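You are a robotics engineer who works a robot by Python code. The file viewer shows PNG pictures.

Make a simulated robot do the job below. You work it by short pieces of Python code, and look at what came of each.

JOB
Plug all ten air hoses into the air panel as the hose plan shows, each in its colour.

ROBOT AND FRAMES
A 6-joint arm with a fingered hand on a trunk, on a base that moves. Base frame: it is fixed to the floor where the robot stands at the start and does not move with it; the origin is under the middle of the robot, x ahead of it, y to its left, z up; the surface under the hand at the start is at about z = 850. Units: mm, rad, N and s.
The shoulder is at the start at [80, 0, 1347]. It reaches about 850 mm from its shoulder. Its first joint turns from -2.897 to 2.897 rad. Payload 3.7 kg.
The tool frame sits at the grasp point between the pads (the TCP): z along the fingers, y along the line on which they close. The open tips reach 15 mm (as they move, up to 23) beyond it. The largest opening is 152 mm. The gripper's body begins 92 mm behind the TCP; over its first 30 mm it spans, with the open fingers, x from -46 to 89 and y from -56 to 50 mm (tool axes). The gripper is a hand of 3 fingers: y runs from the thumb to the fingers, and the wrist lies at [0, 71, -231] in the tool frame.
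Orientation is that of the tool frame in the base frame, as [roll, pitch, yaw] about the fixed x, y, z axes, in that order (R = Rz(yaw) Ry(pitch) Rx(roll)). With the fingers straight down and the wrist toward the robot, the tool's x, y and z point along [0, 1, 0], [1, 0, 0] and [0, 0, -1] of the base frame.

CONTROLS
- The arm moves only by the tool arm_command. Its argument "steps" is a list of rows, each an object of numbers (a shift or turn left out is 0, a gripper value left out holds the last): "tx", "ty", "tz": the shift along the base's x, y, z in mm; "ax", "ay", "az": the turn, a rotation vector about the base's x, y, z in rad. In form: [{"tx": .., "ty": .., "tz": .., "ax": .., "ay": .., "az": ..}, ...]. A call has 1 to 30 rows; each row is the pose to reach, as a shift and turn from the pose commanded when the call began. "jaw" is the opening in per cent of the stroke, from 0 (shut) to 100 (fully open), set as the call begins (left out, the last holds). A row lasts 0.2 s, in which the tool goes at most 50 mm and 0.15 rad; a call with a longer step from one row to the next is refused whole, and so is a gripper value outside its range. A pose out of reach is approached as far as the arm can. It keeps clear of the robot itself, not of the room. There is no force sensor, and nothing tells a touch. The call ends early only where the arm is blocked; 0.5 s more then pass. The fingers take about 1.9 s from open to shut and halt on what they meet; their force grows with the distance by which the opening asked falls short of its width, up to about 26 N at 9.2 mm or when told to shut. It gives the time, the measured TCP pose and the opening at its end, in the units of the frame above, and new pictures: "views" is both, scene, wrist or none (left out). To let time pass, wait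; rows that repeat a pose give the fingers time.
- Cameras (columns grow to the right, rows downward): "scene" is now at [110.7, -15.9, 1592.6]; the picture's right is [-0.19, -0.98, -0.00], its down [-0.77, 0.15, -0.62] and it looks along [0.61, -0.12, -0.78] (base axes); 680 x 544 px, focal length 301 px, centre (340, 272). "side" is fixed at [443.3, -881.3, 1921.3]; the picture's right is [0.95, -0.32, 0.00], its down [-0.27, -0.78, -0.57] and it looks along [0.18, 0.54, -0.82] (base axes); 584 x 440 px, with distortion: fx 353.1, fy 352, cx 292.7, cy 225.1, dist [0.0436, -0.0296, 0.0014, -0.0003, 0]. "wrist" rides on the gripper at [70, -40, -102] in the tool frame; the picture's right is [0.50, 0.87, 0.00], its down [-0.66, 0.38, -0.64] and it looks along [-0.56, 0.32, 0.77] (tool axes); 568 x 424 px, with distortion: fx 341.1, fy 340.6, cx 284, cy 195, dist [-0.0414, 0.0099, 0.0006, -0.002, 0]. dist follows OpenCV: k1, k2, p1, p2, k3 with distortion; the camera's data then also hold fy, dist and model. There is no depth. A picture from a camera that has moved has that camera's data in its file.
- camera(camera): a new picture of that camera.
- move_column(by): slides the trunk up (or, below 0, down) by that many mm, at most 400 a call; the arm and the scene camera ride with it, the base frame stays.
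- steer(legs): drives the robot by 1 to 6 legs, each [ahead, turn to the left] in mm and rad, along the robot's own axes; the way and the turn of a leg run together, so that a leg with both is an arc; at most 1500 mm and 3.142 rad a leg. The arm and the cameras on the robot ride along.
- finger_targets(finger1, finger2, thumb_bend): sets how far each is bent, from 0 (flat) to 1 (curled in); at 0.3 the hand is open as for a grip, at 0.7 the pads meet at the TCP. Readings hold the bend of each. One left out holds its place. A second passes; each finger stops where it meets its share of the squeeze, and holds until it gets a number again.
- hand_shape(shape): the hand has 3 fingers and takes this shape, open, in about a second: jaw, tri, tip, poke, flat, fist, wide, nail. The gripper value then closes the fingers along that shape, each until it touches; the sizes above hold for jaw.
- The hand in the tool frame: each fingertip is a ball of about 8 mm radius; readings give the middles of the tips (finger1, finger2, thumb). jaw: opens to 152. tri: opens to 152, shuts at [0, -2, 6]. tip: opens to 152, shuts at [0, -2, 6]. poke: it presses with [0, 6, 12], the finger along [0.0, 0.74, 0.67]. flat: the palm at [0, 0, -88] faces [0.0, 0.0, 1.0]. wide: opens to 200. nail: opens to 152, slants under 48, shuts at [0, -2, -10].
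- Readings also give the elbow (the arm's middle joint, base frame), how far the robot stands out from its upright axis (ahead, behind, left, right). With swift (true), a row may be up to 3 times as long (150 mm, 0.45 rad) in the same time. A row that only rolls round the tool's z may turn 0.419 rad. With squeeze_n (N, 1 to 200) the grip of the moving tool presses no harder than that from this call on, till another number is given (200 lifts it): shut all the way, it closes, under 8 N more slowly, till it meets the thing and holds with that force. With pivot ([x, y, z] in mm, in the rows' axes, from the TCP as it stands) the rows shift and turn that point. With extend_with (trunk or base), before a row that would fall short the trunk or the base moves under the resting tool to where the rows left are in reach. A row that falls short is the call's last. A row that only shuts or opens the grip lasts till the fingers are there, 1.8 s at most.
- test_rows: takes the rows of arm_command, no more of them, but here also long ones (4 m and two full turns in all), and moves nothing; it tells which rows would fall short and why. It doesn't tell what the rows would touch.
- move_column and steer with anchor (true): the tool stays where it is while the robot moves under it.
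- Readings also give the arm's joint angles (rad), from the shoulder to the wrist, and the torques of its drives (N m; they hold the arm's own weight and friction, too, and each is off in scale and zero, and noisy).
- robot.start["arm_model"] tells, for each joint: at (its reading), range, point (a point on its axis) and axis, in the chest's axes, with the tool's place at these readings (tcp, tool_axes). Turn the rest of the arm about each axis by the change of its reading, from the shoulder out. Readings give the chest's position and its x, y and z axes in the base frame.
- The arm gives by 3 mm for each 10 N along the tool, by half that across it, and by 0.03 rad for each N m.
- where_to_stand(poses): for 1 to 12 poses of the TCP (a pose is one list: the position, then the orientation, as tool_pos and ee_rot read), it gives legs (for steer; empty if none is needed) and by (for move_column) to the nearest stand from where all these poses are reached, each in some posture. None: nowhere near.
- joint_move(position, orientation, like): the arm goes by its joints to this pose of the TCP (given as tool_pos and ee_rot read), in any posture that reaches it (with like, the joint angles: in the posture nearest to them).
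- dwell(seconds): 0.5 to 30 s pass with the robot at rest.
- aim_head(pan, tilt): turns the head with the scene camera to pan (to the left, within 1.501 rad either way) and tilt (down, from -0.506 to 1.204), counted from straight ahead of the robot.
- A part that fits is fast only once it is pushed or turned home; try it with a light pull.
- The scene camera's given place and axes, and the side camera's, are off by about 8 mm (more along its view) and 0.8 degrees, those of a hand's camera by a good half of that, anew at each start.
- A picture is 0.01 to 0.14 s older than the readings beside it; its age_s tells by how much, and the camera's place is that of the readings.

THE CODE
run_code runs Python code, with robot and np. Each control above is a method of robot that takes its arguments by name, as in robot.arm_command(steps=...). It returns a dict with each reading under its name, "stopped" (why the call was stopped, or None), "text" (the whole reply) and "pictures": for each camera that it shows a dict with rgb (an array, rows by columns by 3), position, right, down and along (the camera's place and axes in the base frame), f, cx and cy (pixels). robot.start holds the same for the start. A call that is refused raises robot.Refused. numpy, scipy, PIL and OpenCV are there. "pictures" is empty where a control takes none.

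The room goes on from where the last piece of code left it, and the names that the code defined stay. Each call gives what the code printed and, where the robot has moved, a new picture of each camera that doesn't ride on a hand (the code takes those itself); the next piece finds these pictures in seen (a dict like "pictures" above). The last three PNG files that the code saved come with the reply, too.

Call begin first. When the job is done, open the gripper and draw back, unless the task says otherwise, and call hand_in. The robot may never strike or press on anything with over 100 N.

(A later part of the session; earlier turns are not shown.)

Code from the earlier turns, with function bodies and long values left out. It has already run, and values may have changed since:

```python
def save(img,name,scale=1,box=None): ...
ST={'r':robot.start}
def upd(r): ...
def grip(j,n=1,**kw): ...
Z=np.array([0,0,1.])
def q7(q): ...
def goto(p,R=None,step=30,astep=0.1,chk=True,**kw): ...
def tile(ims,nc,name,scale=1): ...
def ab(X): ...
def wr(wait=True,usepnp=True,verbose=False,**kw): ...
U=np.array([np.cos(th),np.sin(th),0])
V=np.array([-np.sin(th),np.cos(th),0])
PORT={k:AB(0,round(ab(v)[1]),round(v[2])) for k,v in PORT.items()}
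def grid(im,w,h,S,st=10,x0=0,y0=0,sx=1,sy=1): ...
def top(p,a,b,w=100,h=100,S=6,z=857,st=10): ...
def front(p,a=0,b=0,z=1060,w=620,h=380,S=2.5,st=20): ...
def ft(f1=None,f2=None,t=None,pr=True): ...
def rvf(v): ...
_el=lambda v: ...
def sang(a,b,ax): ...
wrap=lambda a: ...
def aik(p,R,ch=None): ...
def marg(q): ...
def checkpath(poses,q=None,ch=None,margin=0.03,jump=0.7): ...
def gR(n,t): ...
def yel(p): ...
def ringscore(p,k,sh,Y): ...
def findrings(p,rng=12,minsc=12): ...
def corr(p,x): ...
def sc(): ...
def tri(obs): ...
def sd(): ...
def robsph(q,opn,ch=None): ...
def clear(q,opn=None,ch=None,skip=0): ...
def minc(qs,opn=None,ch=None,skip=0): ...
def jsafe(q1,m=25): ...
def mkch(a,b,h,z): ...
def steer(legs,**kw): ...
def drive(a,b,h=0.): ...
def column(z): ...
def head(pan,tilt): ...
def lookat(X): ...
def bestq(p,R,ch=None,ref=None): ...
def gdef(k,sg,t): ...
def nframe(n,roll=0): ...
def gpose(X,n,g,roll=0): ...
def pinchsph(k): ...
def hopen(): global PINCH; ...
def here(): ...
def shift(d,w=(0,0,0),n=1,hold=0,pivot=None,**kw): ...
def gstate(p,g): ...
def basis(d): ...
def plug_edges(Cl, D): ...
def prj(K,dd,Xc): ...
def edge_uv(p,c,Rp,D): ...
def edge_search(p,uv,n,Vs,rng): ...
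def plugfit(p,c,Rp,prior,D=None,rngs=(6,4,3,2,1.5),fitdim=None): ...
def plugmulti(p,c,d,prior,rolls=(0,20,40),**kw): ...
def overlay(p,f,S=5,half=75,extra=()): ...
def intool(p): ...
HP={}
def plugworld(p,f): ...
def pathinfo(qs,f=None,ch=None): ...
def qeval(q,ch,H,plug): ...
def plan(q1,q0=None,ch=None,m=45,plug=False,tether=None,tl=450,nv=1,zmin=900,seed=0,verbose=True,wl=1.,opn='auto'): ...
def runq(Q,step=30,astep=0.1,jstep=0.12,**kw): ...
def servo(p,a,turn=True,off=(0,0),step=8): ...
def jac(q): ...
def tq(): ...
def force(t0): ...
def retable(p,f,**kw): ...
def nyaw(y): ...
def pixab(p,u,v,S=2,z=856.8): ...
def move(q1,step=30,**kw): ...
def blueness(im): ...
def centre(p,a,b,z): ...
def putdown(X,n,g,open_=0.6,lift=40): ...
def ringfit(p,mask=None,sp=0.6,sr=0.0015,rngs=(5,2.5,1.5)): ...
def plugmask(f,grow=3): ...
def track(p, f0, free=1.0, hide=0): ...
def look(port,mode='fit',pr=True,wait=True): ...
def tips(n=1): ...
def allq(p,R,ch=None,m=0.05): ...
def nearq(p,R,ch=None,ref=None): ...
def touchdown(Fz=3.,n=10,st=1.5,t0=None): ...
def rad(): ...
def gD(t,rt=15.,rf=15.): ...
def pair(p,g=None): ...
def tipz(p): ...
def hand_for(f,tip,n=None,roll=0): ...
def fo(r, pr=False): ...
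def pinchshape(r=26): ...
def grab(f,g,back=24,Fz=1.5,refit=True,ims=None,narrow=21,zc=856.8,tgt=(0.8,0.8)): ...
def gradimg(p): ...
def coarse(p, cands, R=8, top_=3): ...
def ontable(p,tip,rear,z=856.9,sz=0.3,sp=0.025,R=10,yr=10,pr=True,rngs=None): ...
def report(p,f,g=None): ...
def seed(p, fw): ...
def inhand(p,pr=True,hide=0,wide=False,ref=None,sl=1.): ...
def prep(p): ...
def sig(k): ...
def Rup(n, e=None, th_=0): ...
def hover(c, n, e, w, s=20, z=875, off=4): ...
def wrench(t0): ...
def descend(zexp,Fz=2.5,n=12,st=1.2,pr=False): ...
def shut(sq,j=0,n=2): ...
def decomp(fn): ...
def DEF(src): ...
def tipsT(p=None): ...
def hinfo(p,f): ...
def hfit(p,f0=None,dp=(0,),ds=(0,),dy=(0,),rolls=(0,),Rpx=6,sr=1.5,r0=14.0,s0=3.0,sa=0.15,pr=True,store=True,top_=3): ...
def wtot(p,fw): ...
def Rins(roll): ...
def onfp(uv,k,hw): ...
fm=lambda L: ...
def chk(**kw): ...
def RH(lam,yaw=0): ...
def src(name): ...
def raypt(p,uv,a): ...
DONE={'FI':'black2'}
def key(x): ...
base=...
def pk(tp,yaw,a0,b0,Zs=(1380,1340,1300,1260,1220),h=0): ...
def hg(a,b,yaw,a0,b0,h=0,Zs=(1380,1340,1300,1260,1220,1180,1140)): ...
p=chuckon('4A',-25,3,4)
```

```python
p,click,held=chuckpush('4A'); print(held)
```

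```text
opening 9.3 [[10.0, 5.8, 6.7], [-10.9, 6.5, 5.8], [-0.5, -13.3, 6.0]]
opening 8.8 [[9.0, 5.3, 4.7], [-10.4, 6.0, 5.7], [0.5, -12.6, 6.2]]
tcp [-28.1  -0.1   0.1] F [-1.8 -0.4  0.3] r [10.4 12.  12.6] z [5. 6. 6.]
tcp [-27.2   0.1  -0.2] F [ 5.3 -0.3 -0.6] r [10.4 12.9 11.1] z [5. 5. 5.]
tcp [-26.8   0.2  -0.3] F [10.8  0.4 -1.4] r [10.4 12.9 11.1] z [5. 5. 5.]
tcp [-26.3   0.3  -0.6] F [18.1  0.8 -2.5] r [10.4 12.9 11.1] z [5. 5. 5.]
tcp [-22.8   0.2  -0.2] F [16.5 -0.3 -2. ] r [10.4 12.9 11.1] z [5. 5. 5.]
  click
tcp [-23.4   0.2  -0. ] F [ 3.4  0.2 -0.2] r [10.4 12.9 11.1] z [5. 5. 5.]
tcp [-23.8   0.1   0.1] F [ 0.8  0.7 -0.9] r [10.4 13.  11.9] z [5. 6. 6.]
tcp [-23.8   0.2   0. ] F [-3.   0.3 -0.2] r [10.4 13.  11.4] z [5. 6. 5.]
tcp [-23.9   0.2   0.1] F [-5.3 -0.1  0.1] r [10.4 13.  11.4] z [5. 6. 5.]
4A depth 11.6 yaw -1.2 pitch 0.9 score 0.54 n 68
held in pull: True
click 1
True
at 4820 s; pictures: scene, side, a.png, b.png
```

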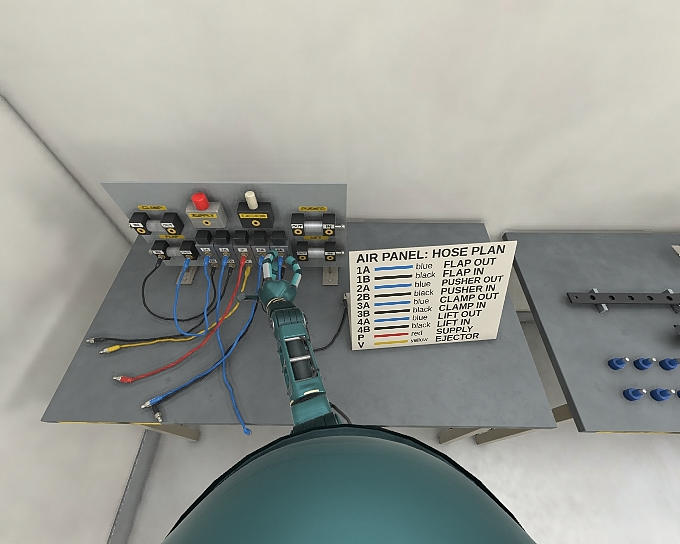

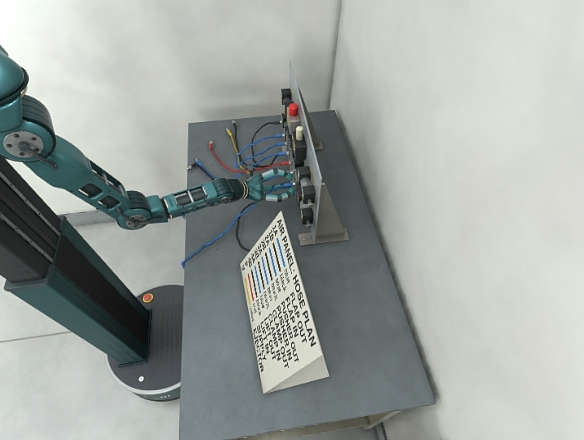

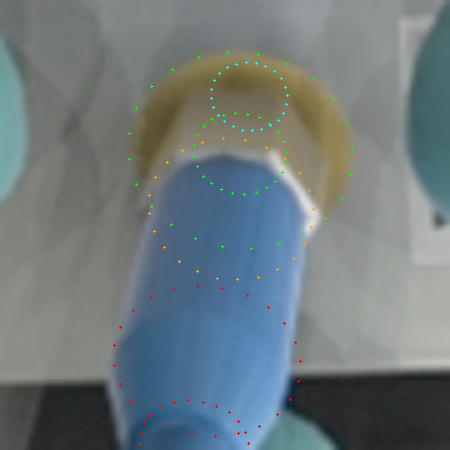

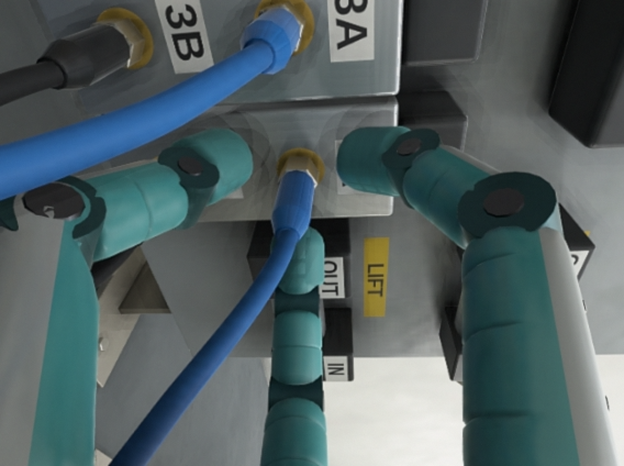

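```python
src('cwiggle'); src('cfinish')
p=wr(usepnp=False); ringfit(p,None); e=ab(p['tp'])-ab(PORT['4A']-27*U); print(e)
shift(-e[0]*U-e[1]*V-e[2]*Z,n=2,hold=2)
p,click,held=chuckpush('4A'); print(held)
```

```text
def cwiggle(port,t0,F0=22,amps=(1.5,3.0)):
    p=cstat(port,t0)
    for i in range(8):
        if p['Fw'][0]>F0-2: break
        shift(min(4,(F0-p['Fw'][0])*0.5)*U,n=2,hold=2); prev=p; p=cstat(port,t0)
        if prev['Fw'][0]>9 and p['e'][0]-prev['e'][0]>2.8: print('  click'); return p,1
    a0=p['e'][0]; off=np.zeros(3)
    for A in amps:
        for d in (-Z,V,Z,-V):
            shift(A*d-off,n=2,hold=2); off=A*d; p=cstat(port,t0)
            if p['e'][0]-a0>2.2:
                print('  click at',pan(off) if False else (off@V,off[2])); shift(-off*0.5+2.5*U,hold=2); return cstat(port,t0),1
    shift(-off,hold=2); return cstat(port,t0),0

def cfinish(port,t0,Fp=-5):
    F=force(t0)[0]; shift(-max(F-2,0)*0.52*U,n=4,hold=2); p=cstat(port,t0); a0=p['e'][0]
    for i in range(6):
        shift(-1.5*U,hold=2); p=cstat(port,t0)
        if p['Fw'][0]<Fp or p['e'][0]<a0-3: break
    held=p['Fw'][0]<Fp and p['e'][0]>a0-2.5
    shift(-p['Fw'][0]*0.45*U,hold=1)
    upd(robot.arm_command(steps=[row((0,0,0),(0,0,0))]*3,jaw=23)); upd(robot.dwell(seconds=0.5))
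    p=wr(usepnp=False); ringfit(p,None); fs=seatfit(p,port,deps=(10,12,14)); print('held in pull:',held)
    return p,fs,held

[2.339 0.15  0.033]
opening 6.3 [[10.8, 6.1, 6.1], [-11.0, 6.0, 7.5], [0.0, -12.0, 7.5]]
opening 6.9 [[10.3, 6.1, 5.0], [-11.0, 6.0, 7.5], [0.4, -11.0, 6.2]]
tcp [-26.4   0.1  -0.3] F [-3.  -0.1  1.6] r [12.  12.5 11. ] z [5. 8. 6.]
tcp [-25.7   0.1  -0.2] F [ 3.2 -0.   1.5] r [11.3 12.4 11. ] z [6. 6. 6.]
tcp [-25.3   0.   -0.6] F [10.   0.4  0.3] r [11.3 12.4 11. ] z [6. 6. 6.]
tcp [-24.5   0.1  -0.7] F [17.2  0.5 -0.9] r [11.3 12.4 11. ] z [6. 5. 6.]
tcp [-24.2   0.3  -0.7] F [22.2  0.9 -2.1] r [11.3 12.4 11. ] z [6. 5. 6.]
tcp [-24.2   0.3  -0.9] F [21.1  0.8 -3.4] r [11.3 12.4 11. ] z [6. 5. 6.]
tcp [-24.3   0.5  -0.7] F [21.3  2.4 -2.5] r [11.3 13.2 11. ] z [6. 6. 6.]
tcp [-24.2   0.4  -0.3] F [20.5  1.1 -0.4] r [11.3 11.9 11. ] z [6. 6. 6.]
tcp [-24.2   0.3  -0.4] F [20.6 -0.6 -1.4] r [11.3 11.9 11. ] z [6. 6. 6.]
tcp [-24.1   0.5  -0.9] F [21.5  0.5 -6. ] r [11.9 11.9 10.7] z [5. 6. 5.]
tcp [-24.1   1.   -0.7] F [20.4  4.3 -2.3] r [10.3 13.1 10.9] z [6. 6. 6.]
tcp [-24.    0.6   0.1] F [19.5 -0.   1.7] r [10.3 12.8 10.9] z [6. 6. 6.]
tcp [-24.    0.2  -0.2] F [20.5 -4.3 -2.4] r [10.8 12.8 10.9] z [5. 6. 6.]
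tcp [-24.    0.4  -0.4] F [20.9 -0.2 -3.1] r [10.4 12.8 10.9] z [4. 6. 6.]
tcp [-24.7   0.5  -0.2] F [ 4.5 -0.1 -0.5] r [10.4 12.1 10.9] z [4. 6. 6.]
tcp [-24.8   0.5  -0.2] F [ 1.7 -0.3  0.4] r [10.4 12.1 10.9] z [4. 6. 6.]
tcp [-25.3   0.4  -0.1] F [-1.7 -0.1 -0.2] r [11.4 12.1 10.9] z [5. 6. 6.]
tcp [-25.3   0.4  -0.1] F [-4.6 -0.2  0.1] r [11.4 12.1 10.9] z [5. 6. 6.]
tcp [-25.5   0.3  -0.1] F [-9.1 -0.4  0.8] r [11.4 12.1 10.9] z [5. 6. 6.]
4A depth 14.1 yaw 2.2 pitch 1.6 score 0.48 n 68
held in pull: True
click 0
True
at 4854 s; pictures: scene, side, a.png, b.png
```

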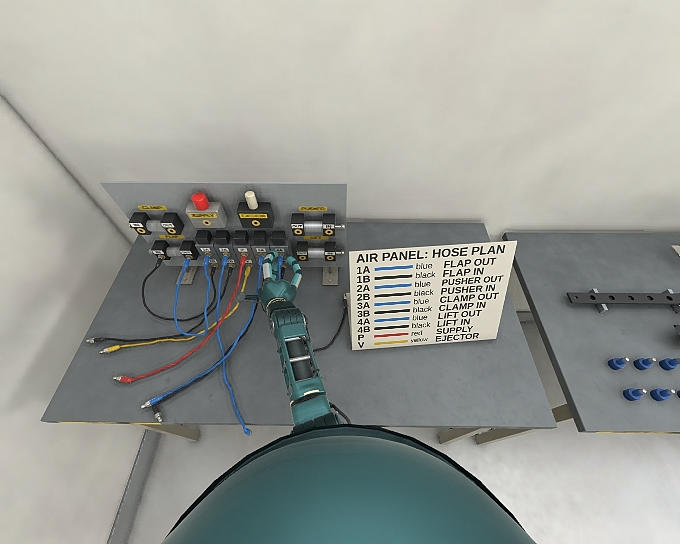

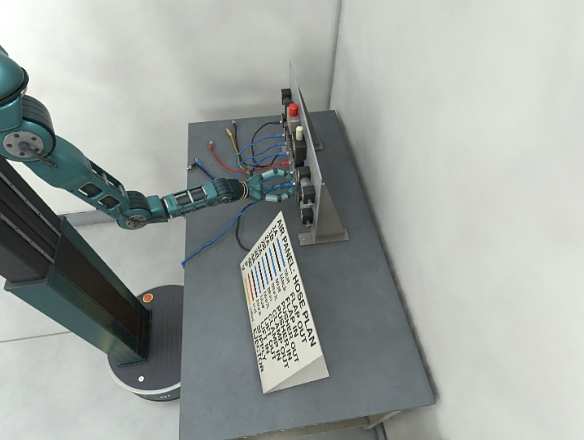

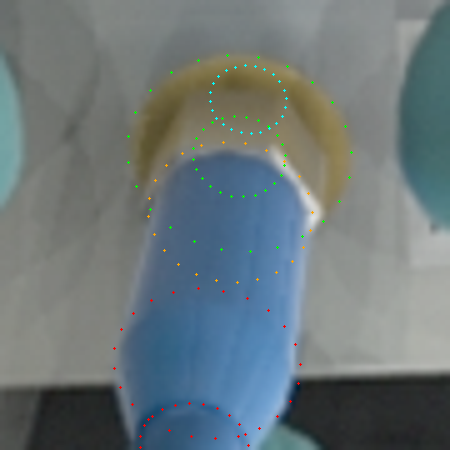

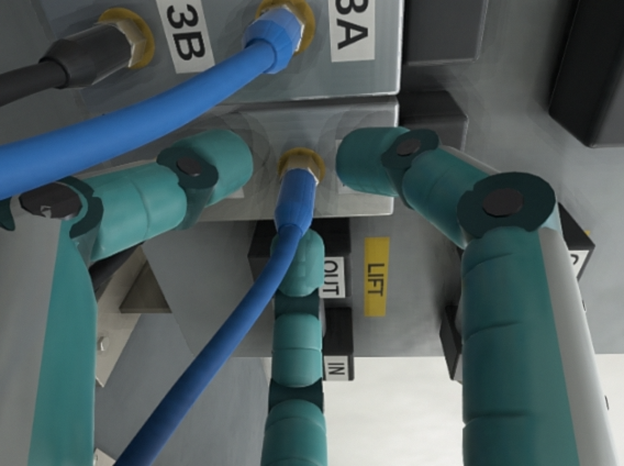

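```python
DEF('''
def cwiggle(port,t0,F0=22,amps=(1.5,3.0)):
    p=cstat(port,t0); click=0
    for i in range(10):
        if p['Fw'][0]>F0-2: break
        shift(min(4,(F0-p['Fw'][0])*0.5)*U,n=2,hold=2); prev=p; p=cstat(port,t0)
        if prev['Fw'][0]>9 and p['e'][0]-prev['e'][0]>2.8: print('  click'); click=1
    a0=p['e'][0]; off=np.zeros(3)
    for A in (amps[:1] if click else amps):
        for d in (-Z,V,Z,-V):
            shift(A*d-off,n=2,hold=2); off=A*d; p=cstat(port,t0)
            if p['e'][0]-a0>2.2:
                print('  click at',(off@V,off[2])); shift(-off*0.5+(F0-p['Fw'][0])*0.5*U,hold=2); off=off*0.5; click=1; p=cstat(port,t0); a0=p['e'][0]
    shift(-off,hold=2); return cstat(port,t0),click
''')
DONE['4A']=1
chuckout(ro=-18)
```

```text
at 4866 s; pictures: scene, side, a.png, z.png
```

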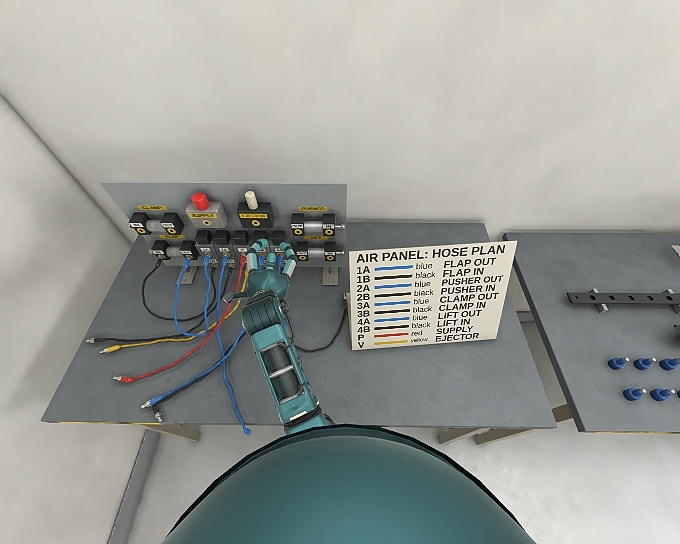

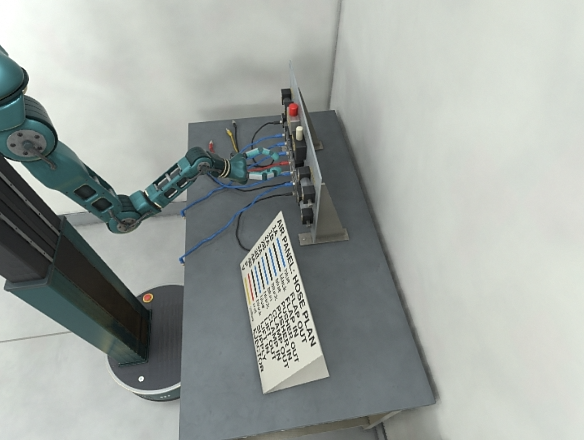

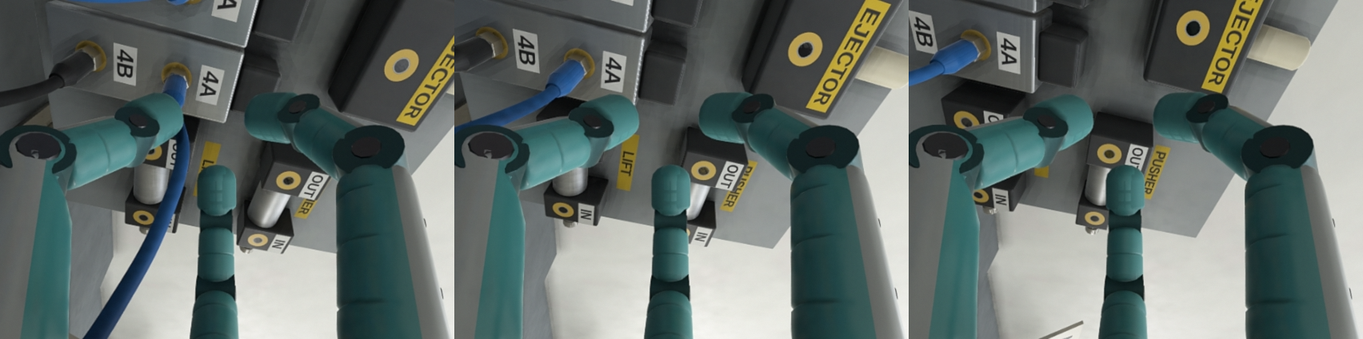

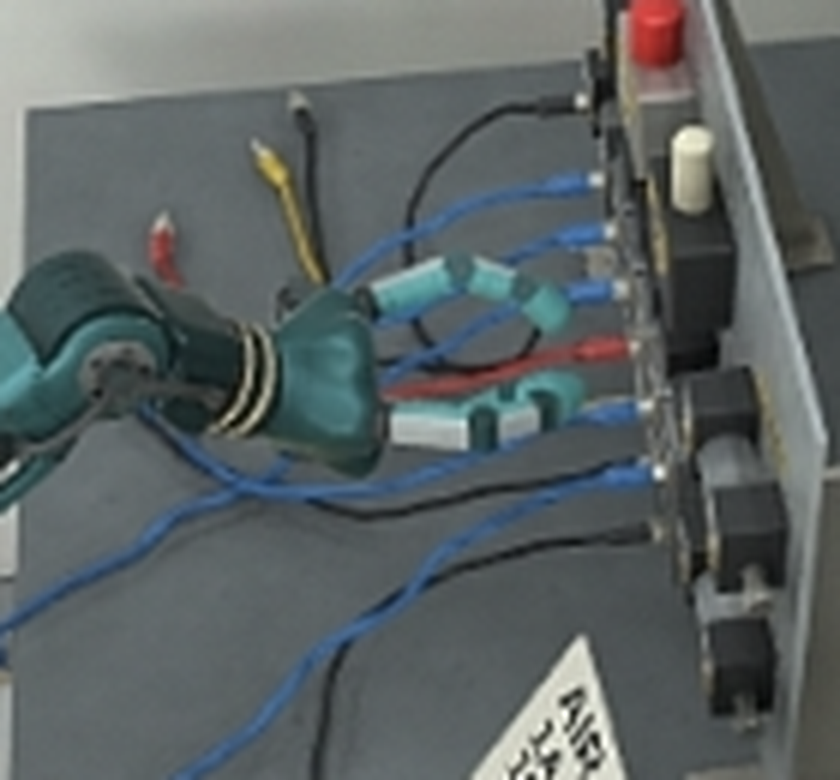

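```python
src('steep')
shift(-30*U,n=2); shape('nail',24)
p=steeplook('4A',['3A','4A','3B','4B'])
```

```text
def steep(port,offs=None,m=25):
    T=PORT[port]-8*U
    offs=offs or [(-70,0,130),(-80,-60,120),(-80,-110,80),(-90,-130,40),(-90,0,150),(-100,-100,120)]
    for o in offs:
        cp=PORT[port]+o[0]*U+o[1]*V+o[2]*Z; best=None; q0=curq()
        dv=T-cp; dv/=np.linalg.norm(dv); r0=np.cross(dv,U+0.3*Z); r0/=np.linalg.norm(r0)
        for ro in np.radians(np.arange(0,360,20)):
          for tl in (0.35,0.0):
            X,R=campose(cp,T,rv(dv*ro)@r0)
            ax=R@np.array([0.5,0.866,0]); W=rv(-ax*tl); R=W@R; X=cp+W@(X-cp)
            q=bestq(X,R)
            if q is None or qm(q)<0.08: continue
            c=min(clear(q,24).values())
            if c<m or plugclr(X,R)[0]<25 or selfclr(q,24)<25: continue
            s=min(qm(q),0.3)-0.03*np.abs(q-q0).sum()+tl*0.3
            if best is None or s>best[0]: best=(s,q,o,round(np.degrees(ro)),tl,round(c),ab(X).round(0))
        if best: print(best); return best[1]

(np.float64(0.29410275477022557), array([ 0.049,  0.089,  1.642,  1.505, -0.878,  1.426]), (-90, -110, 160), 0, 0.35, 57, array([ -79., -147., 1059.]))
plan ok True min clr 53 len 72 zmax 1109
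at 4878 s; pictures: scene, side, a.png, b.png
```

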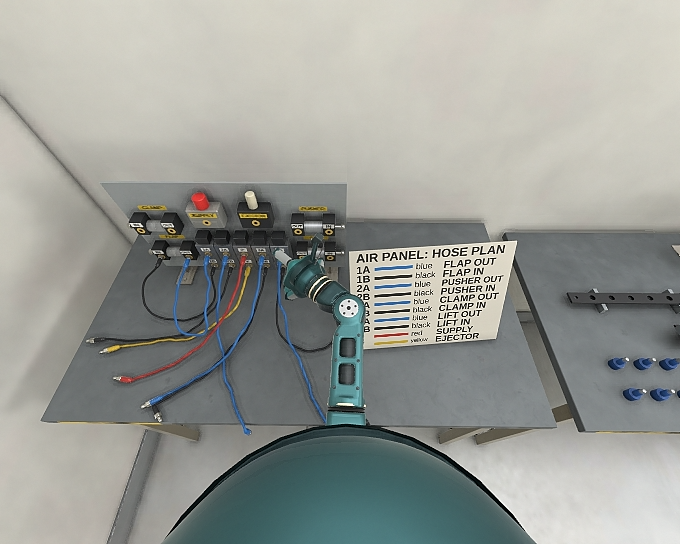

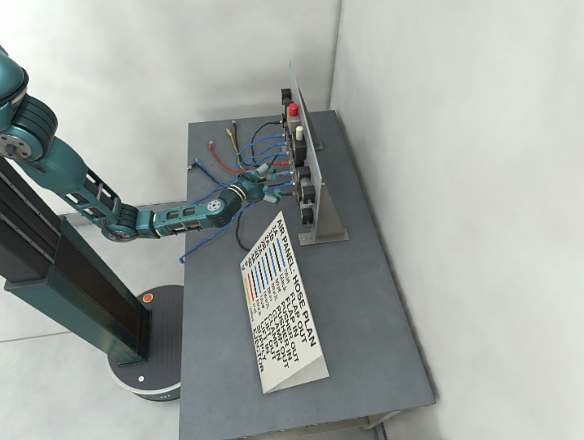

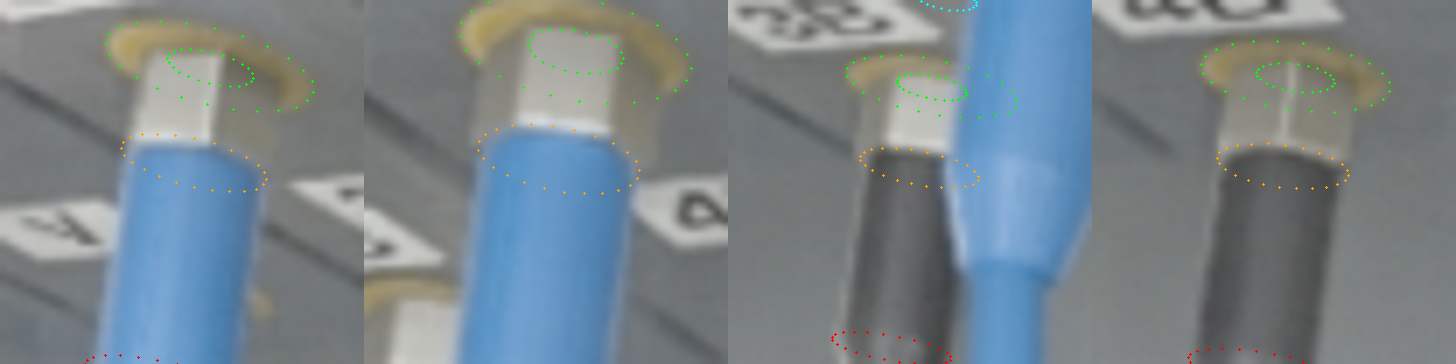

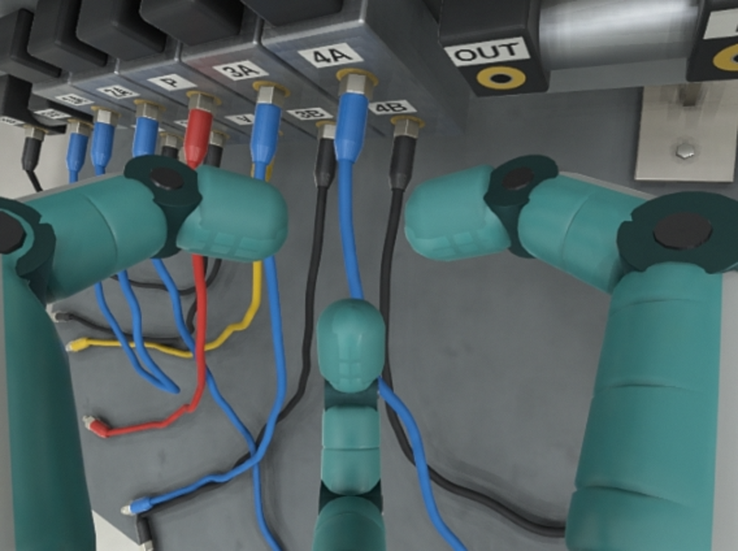

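```python
shift(-40*U+50*Z,n=4)
toa(-760,False)
park(b=-560,a=-380,z=1080)
survey(b=-20,w=980,a=-230,h=520,S=1.45)
```

```text
plan ok True min clr 127 len 451 zmax 1113
at 4890 s; pictures: scene, side, s.png
```

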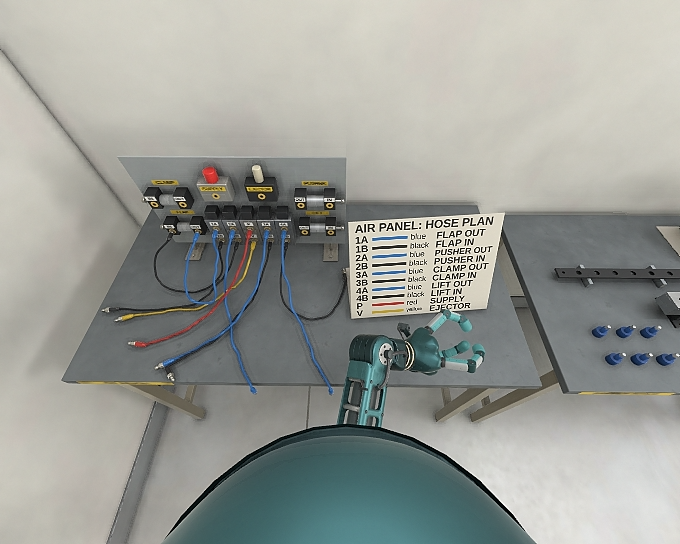

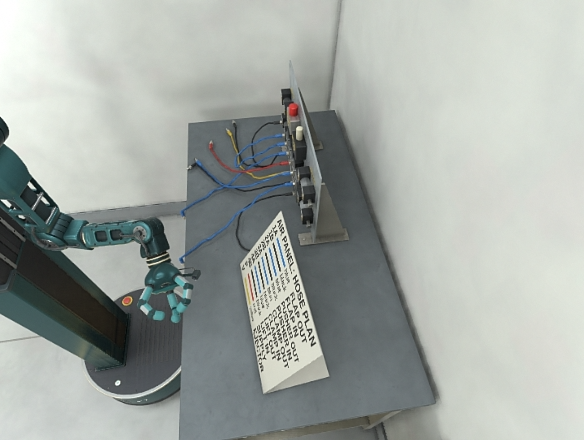

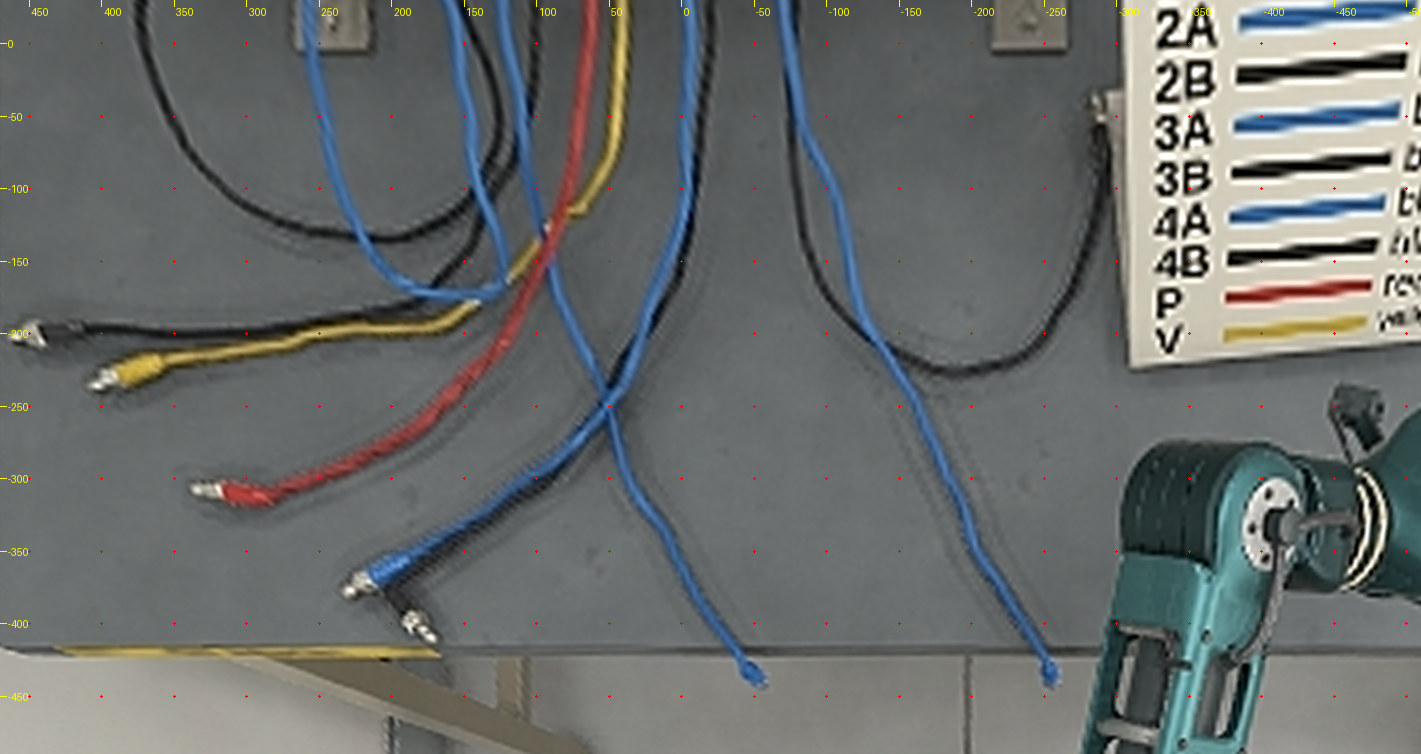

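```python
src('leanpose')
pts=[(-392,-228,-148),(-385,-235,-148,915),(-325,-345,-115,915),(-322,-338,-112,885),(-308,-305,-112,856)]
o=hosestand(pts,As=(-820,-790,-760,-720),Zs=(1467,1420))
for a0 in (-820,-760,-700): print(a0,[pk((-340,-400),y,a0,-288,Zs=(1467,1420)) for y in (-100,-115,-130)])
```

```text
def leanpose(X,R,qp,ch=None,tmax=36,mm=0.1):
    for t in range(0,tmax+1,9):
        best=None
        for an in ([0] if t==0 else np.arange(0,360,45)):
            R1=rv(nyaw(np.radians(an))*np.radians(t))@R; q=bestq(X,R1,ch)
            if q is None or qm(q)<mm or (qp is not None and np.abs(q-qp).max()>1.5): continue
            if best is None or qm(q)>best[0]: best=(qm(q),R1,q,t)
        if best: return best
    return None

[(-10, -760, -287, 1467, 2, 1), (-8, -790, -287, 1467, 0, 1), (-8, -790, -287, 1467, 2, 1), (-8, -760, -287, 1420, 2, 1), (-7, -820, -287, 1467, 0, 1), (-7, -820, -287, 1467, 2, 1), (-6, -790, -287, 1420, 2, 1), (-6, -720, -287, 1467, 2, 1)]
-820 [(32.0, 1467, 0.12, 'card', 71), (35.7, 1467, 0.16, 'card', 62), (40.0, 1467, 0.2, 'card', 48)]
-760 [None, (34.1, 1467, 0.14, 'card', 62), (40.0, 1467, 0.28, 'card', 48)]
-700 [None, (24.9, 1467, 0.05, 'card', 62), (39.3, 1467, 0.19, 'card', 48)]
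at 4890 s; pictures: none, as the robot has not moved
```

```python
p=hoseat(-392,-228,-148,2,1); save(p['rgb'],'b.png',1.0)
```

```text
plan ok True min clr 40 len 376 zmax 1076
at 4901 s; pictures: scene, side, a.png, b.png
```

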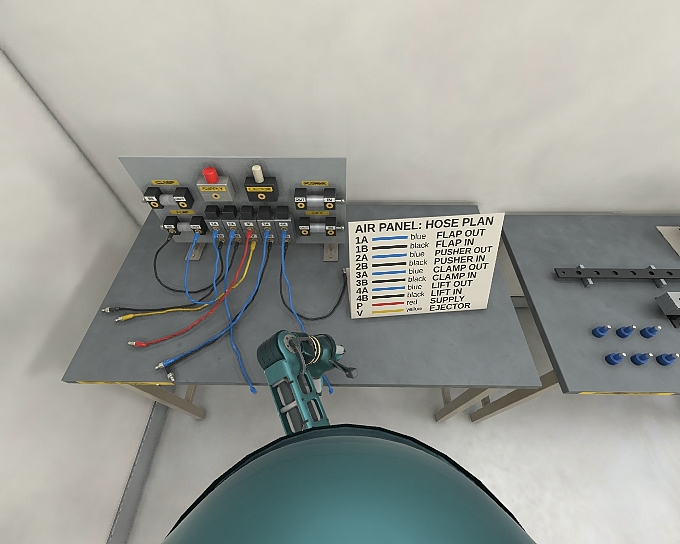

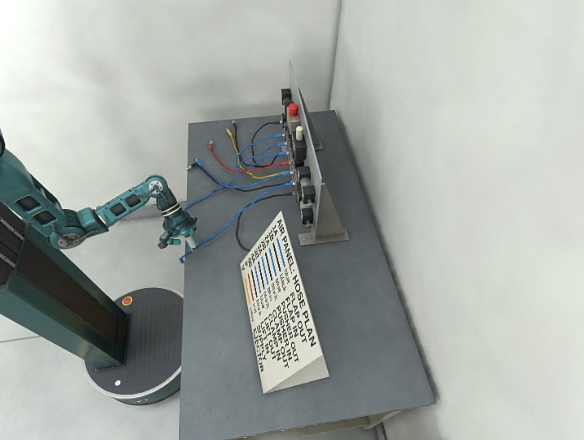

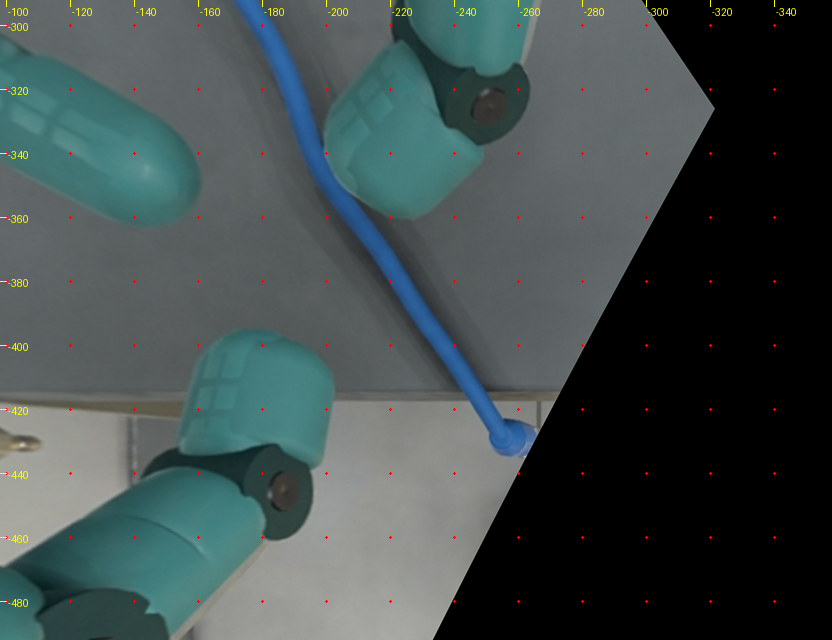

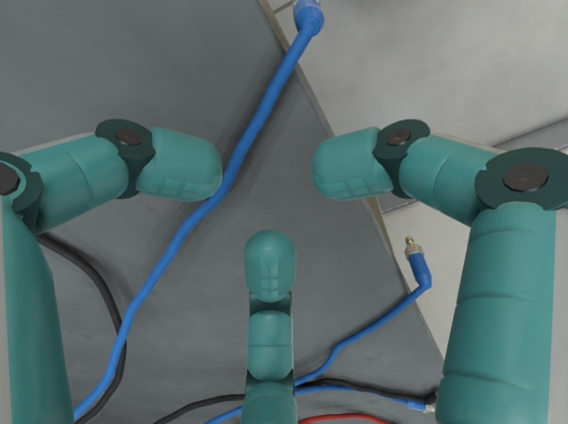

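```python
hosegrab(-378,-220,-147,zt=848.5)
assert ST['r']['opening']>=2.0
hosepath([(-372,-228,-147,920),(-322,-325,-120,920),(-320,-322,-118,890),(-300,-285,-118,856)])
hosedrop()
survey(b=-280,w=500,a=-290,h=300,S=2.2)
p=wr(usepnp=False); save(top(p,-330,-340,300,220,3,z=856,st=20),'a.png',1)
```

```text
touch at cmd z 846.1 [ 0.6  0.1 -2.7]
opening 7.9 [[9.0, 4.7, -9.0], [-11.0, 5.4, -9.1], [-0.1, -13.7, -9.1]]
opening 7.1
lean 0
at 4918 s; pictures: scene, side, s.png, a.png
```

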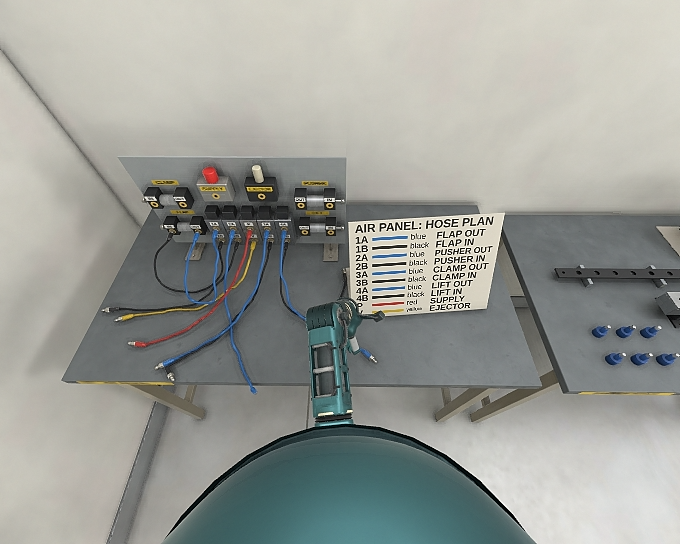

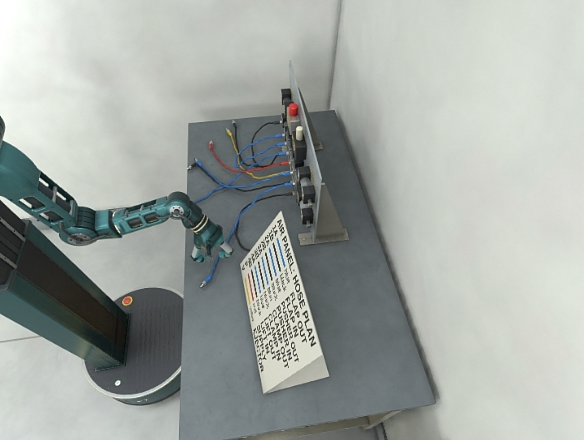

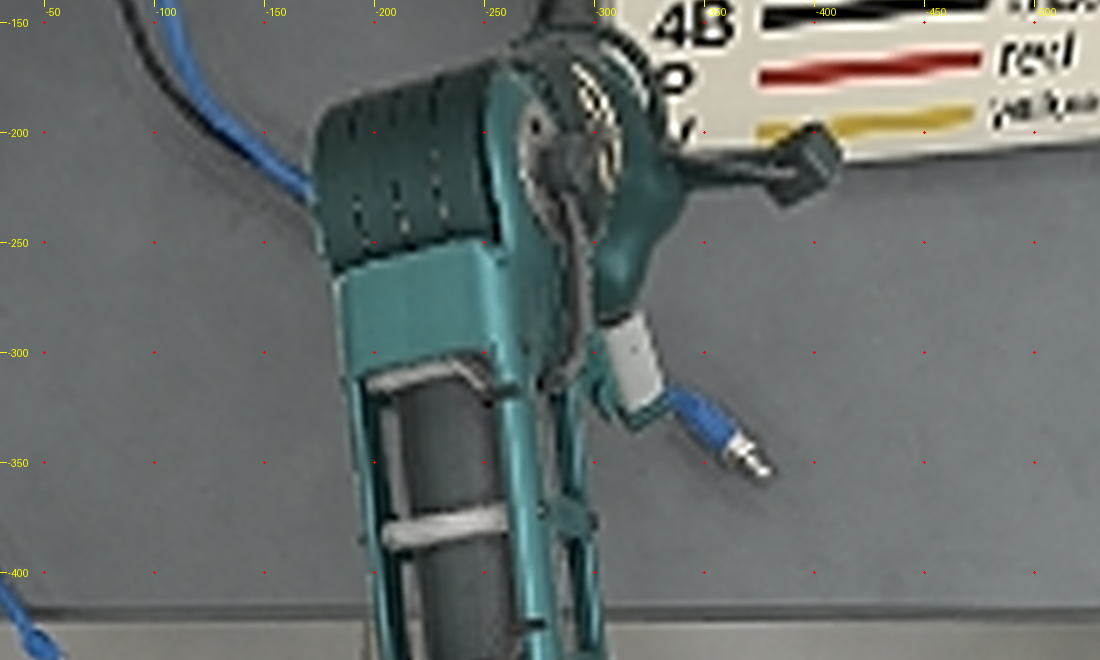

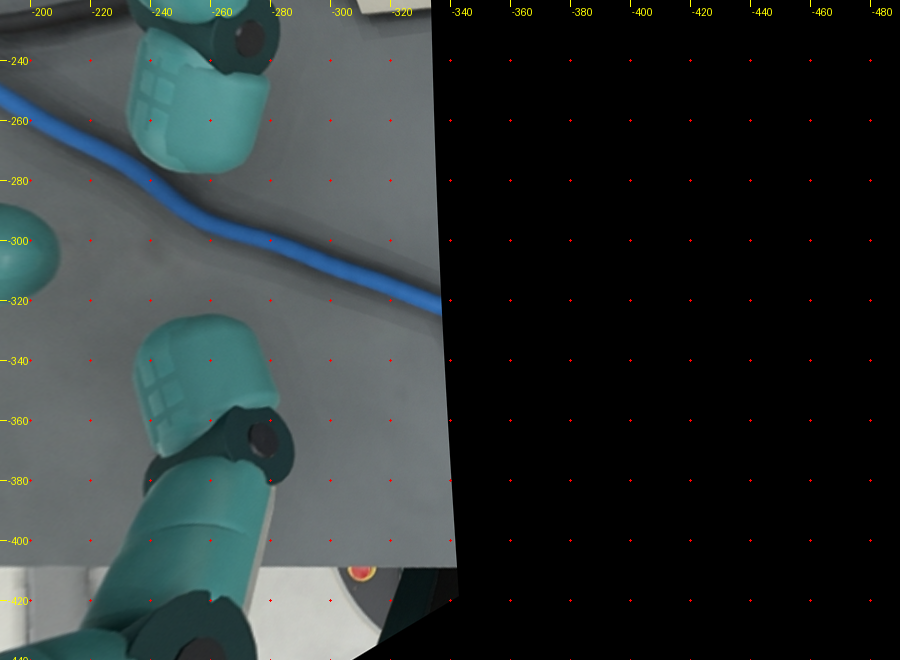

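```python
tip=(-357,-381); rear=(-323,-344)
picksearch(tip,rear,As=(round(base()[0]),-800),Bs=(-288,),Zs=(1467,),gs='B')
p,fw=gohover(tip,rear,'B'); i0=p['rgb']
assert fw['score']>0.5
p,f=pickto(fw,s=25.5)
tile([i0,p['rgb']],2,'b.png',1.1)
```

```text
(40.0, 'B', -761, -288, 0, 1467, 0.31, 'card', 59)
(40.0, 'B', -800, -288, 0, 1467, 0.37, 'card', 59)
plan ok True min clr 39 len 235 zmax 968 
table plug c [-349.7 -369.3  857.4] yaw -134.9 pitch -0.7 score 0.71 n 68 [0.85, 0.59, 0.8, 0.26]
touch at cmd z 844.9 [ 0.3 -0.1 -4.1]
tcp z 847.9
opening 15.7 [[16.9, 9.5, -10.1], [-12.0, 6.8, -10.7], [0.2, -14.5, -10.4]]
opening 2.6 [[15.0, 9.1, -10.1], [-10.1, 5.6, -10.7], [0.0, -3.7, -9.3]]
opening 1.0 [[14.5, 7.8, -10.6], [-8.4, 4.3, -11.3], [0.0, -3.7, -9.3]]
hand: pivot -12.7 side 11.8 s 29.0 out 7.8 offw 1.7 | tips s [28.  24.3 34.7] r [14.4 13.3  9.6] score 0.45 n 47 [0.37, 0.65, 0.12, 0.51]
pinch s 26.2
touch at cmd z 847.3 [ 0.5 -0.2 -2.7]
opening 6.6 [[14.4, 7.8, -9.3], [-8.1, 5.1, -8.3], [-0.3, -10.8, -10.8]]
opening 0.2 [[14.4, 7.8, -9.3], [-4.6, 2.6, -8.5], [0.4, -6.2, -8.1]]
opening 0.2 [[14.4, 7.8, -9.3], [-4.1, 1.9, -7.5], [0.4, -6.2, -8.1]]
hand: pivot -16.5 side 11.4 s 32.5 out 9.8 offw 0.1 | tips s [29.4 29.7 38.3] r [16.2 10.5 12.3] score 0.54 n 47 [0.71, 0.57, 0.09, 0.95]
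pinch s 29.5
touch at cmd z 844.9 [ 0.1  0.  -4.4]
opening 13.1 [[13.1, 7.3, -9.4], [-14.2, 7.6, -9.8], [0.1, -11.9, -10.1]]
opening 0.3 [[13.1, 7.3, -9.4], [-9.7, 6.2, -10.8], [0.4, -4.0, -8.9]]
opening 0.0 [[13.1, 7.3, -9.4], [-9.2, 5.0, -12.2], [0.4, -3.2, -9.3]]
hand: pivot -15.6 side 7.9 s 30.4 out 11.2 offw 1.3 | tips s [31.  24.3 35.9] r [15.5 15.3 12.4] score 0.56 n 45 [0.7, 0.61, 0.13, 0.0]
at 4969 s; pictures: scene, side, b.png
```

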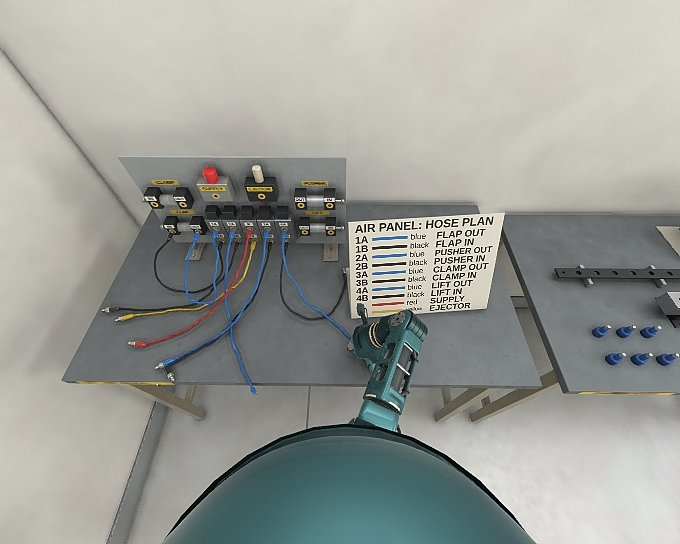

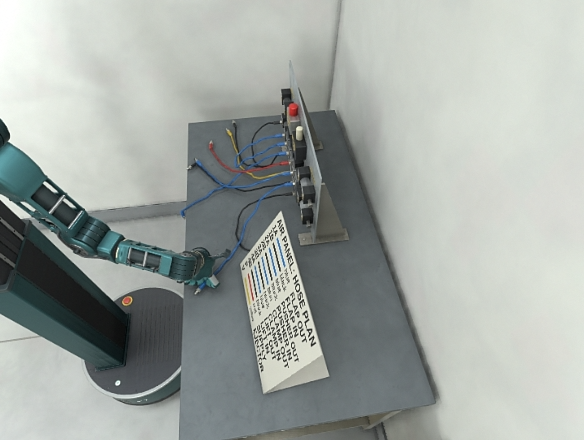

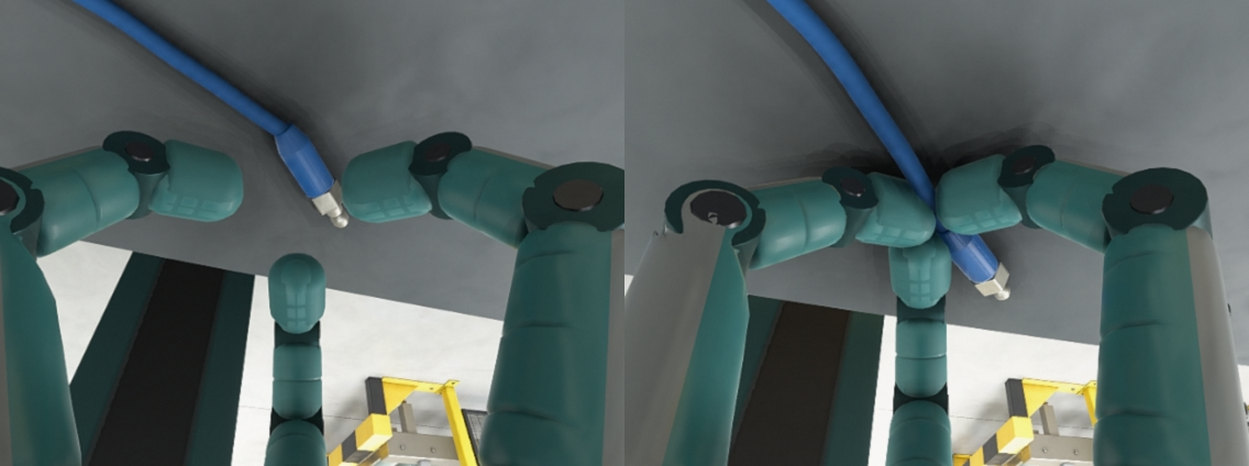

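```python
src('regrip'); decomp(ontable)
grip(24); upd(robot.dwell(seconds=0.5)); shift(28*Z,n=3,hold=1)
p=wr(usepnp=False); save(top(p,-360,-380,160,130,6,z=857,st=10),'a.png',1); save(p['rgb'],'b.png',1.0)
```

```text
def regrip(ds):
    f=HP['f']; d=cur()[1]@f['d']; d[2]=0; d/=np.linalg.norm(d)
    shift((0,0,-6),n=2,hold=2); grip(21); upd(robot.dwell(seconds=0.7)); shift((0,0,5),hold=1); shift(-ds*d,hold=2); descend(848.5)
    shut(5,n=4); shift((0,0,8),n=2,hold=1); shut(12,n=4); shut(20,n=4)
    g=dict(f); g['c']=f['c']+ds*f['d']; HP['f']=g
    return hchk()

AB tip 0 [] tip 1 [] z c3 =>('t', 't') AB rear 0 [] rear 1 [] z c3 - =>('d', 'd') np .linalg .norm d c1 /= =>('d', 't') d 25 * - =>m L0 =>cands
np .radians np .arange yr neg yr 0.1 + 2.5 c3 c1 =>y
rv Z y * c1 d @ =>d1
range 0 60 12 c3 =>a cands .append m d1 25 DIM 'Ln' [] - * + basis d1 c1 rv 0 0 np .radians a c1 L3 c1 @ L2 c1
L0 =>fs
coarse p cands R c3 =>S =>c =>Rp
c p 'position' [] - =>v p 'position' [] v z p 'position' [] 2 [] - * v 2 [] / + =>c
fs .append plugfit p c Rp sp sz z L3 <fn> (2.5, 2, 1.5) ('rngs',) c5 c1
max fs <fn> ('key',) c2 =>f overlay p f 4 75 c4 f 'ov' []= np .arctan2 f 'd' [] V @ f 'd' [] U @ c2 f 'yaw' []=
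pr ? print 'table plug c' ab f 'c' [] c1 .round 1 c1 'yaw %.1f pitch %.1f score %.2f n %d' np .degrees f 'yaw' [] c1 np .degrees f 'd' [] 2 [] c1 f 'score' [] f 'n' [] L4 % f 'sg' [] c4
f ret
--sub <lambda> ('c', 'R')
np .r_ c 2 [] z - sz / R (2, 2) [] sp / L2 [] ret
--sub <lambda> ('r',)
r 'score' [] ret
at 4972 s; pictures: scene, side, a.png, b.png
```

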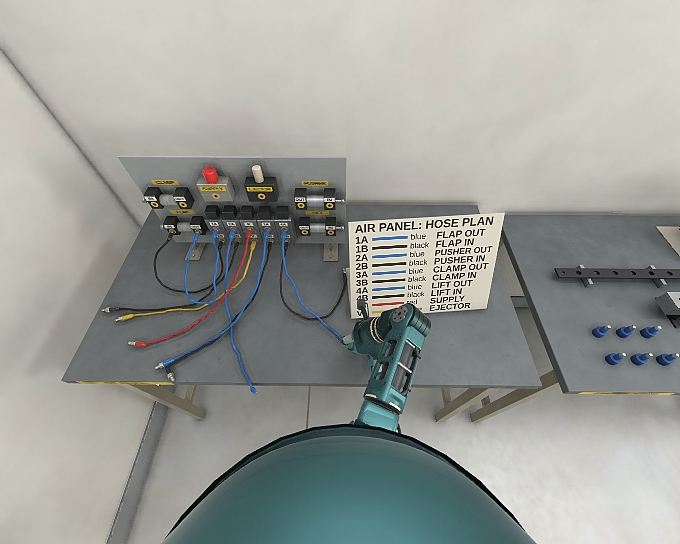

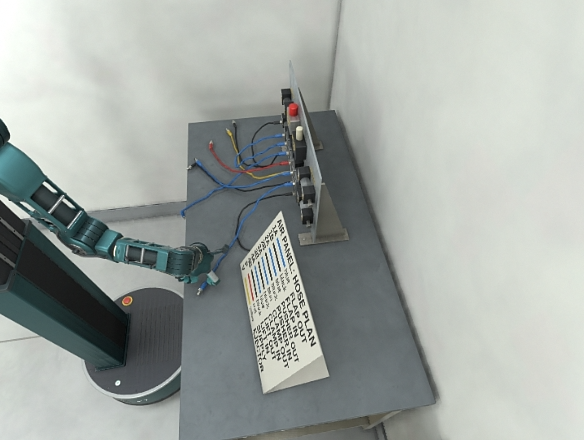

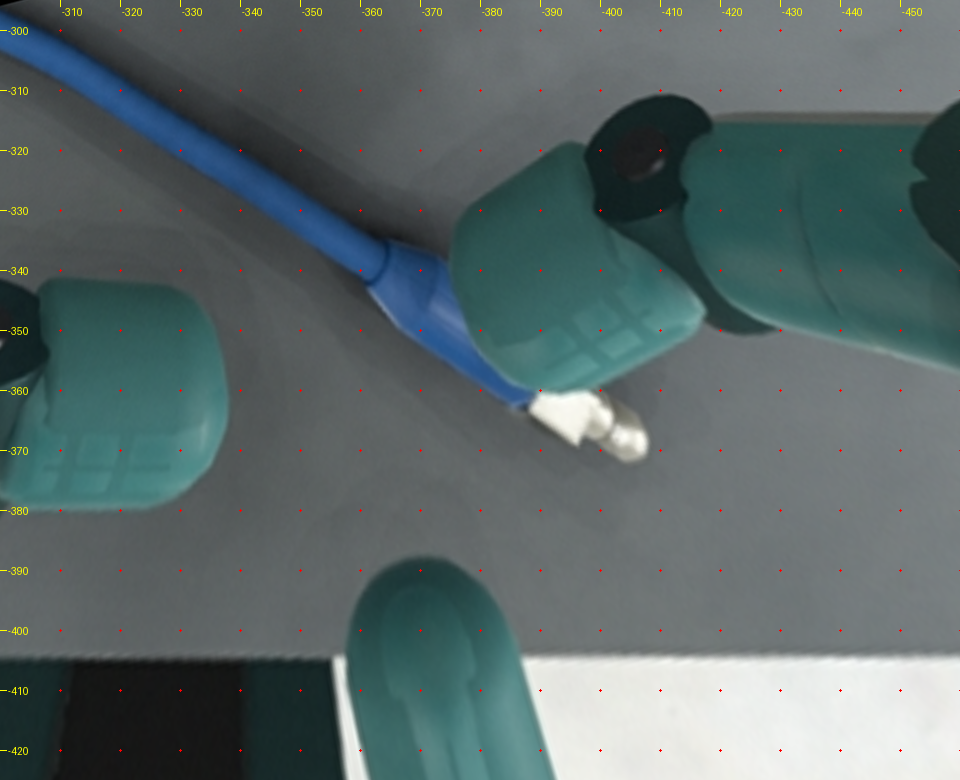

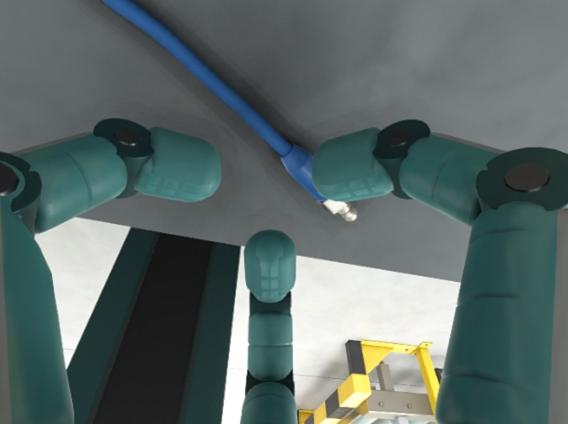

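```python
tip=(-370,-407); rear=(-341,-367)
X,R=pickposes(tip,rear,'B',22)[0]; goto(X,R,step=10,hold=1)
p=wr(usepnp=False); fw=ontable(p,tip,rear); i0=p['rgb']
assert fw['score']>0.5
p,f=dopick(fw,s=22.5); HP['f']=f
tile([i0,p['rgb']],2,'b.png',1.1)
```

```text
table plug c [-361.7 -394.5  857.3] yaw -125.3 pitch -0.1 score 0.65 n 55 [0.86, 0.53, 0.6, 0.73]
touch at cmd z 846.1 [ 0.1 -0.  -2.7]
tcp z 849.6
opening 19.5 [[14.9, 8.9, -10.2], [-13.5, 8.3, -10.6], [-0.2, -18.2, -10.8]]
opening 15.4 [[14.7, 9.6, -10.1], [-10.2, 5.7, -13.2], [-0.2, -14.5, -11.2]]
opening 12.1 [[14.7, 9.6, -10.1], [-7.9, 4.7, -11.9], [0.2, -12.2, -12.0]]
hand: pivot -2.5 side 4.8 s 22.2 out 0.3 offw 4.4 | tips s [19.5 14.3 32.9] r [10.5 11.6 12.1] score 0.74 n 47 [0.85, 0.54, 0.87, 0.98]
at 4984 s; pictures: scene, side, b.png
```

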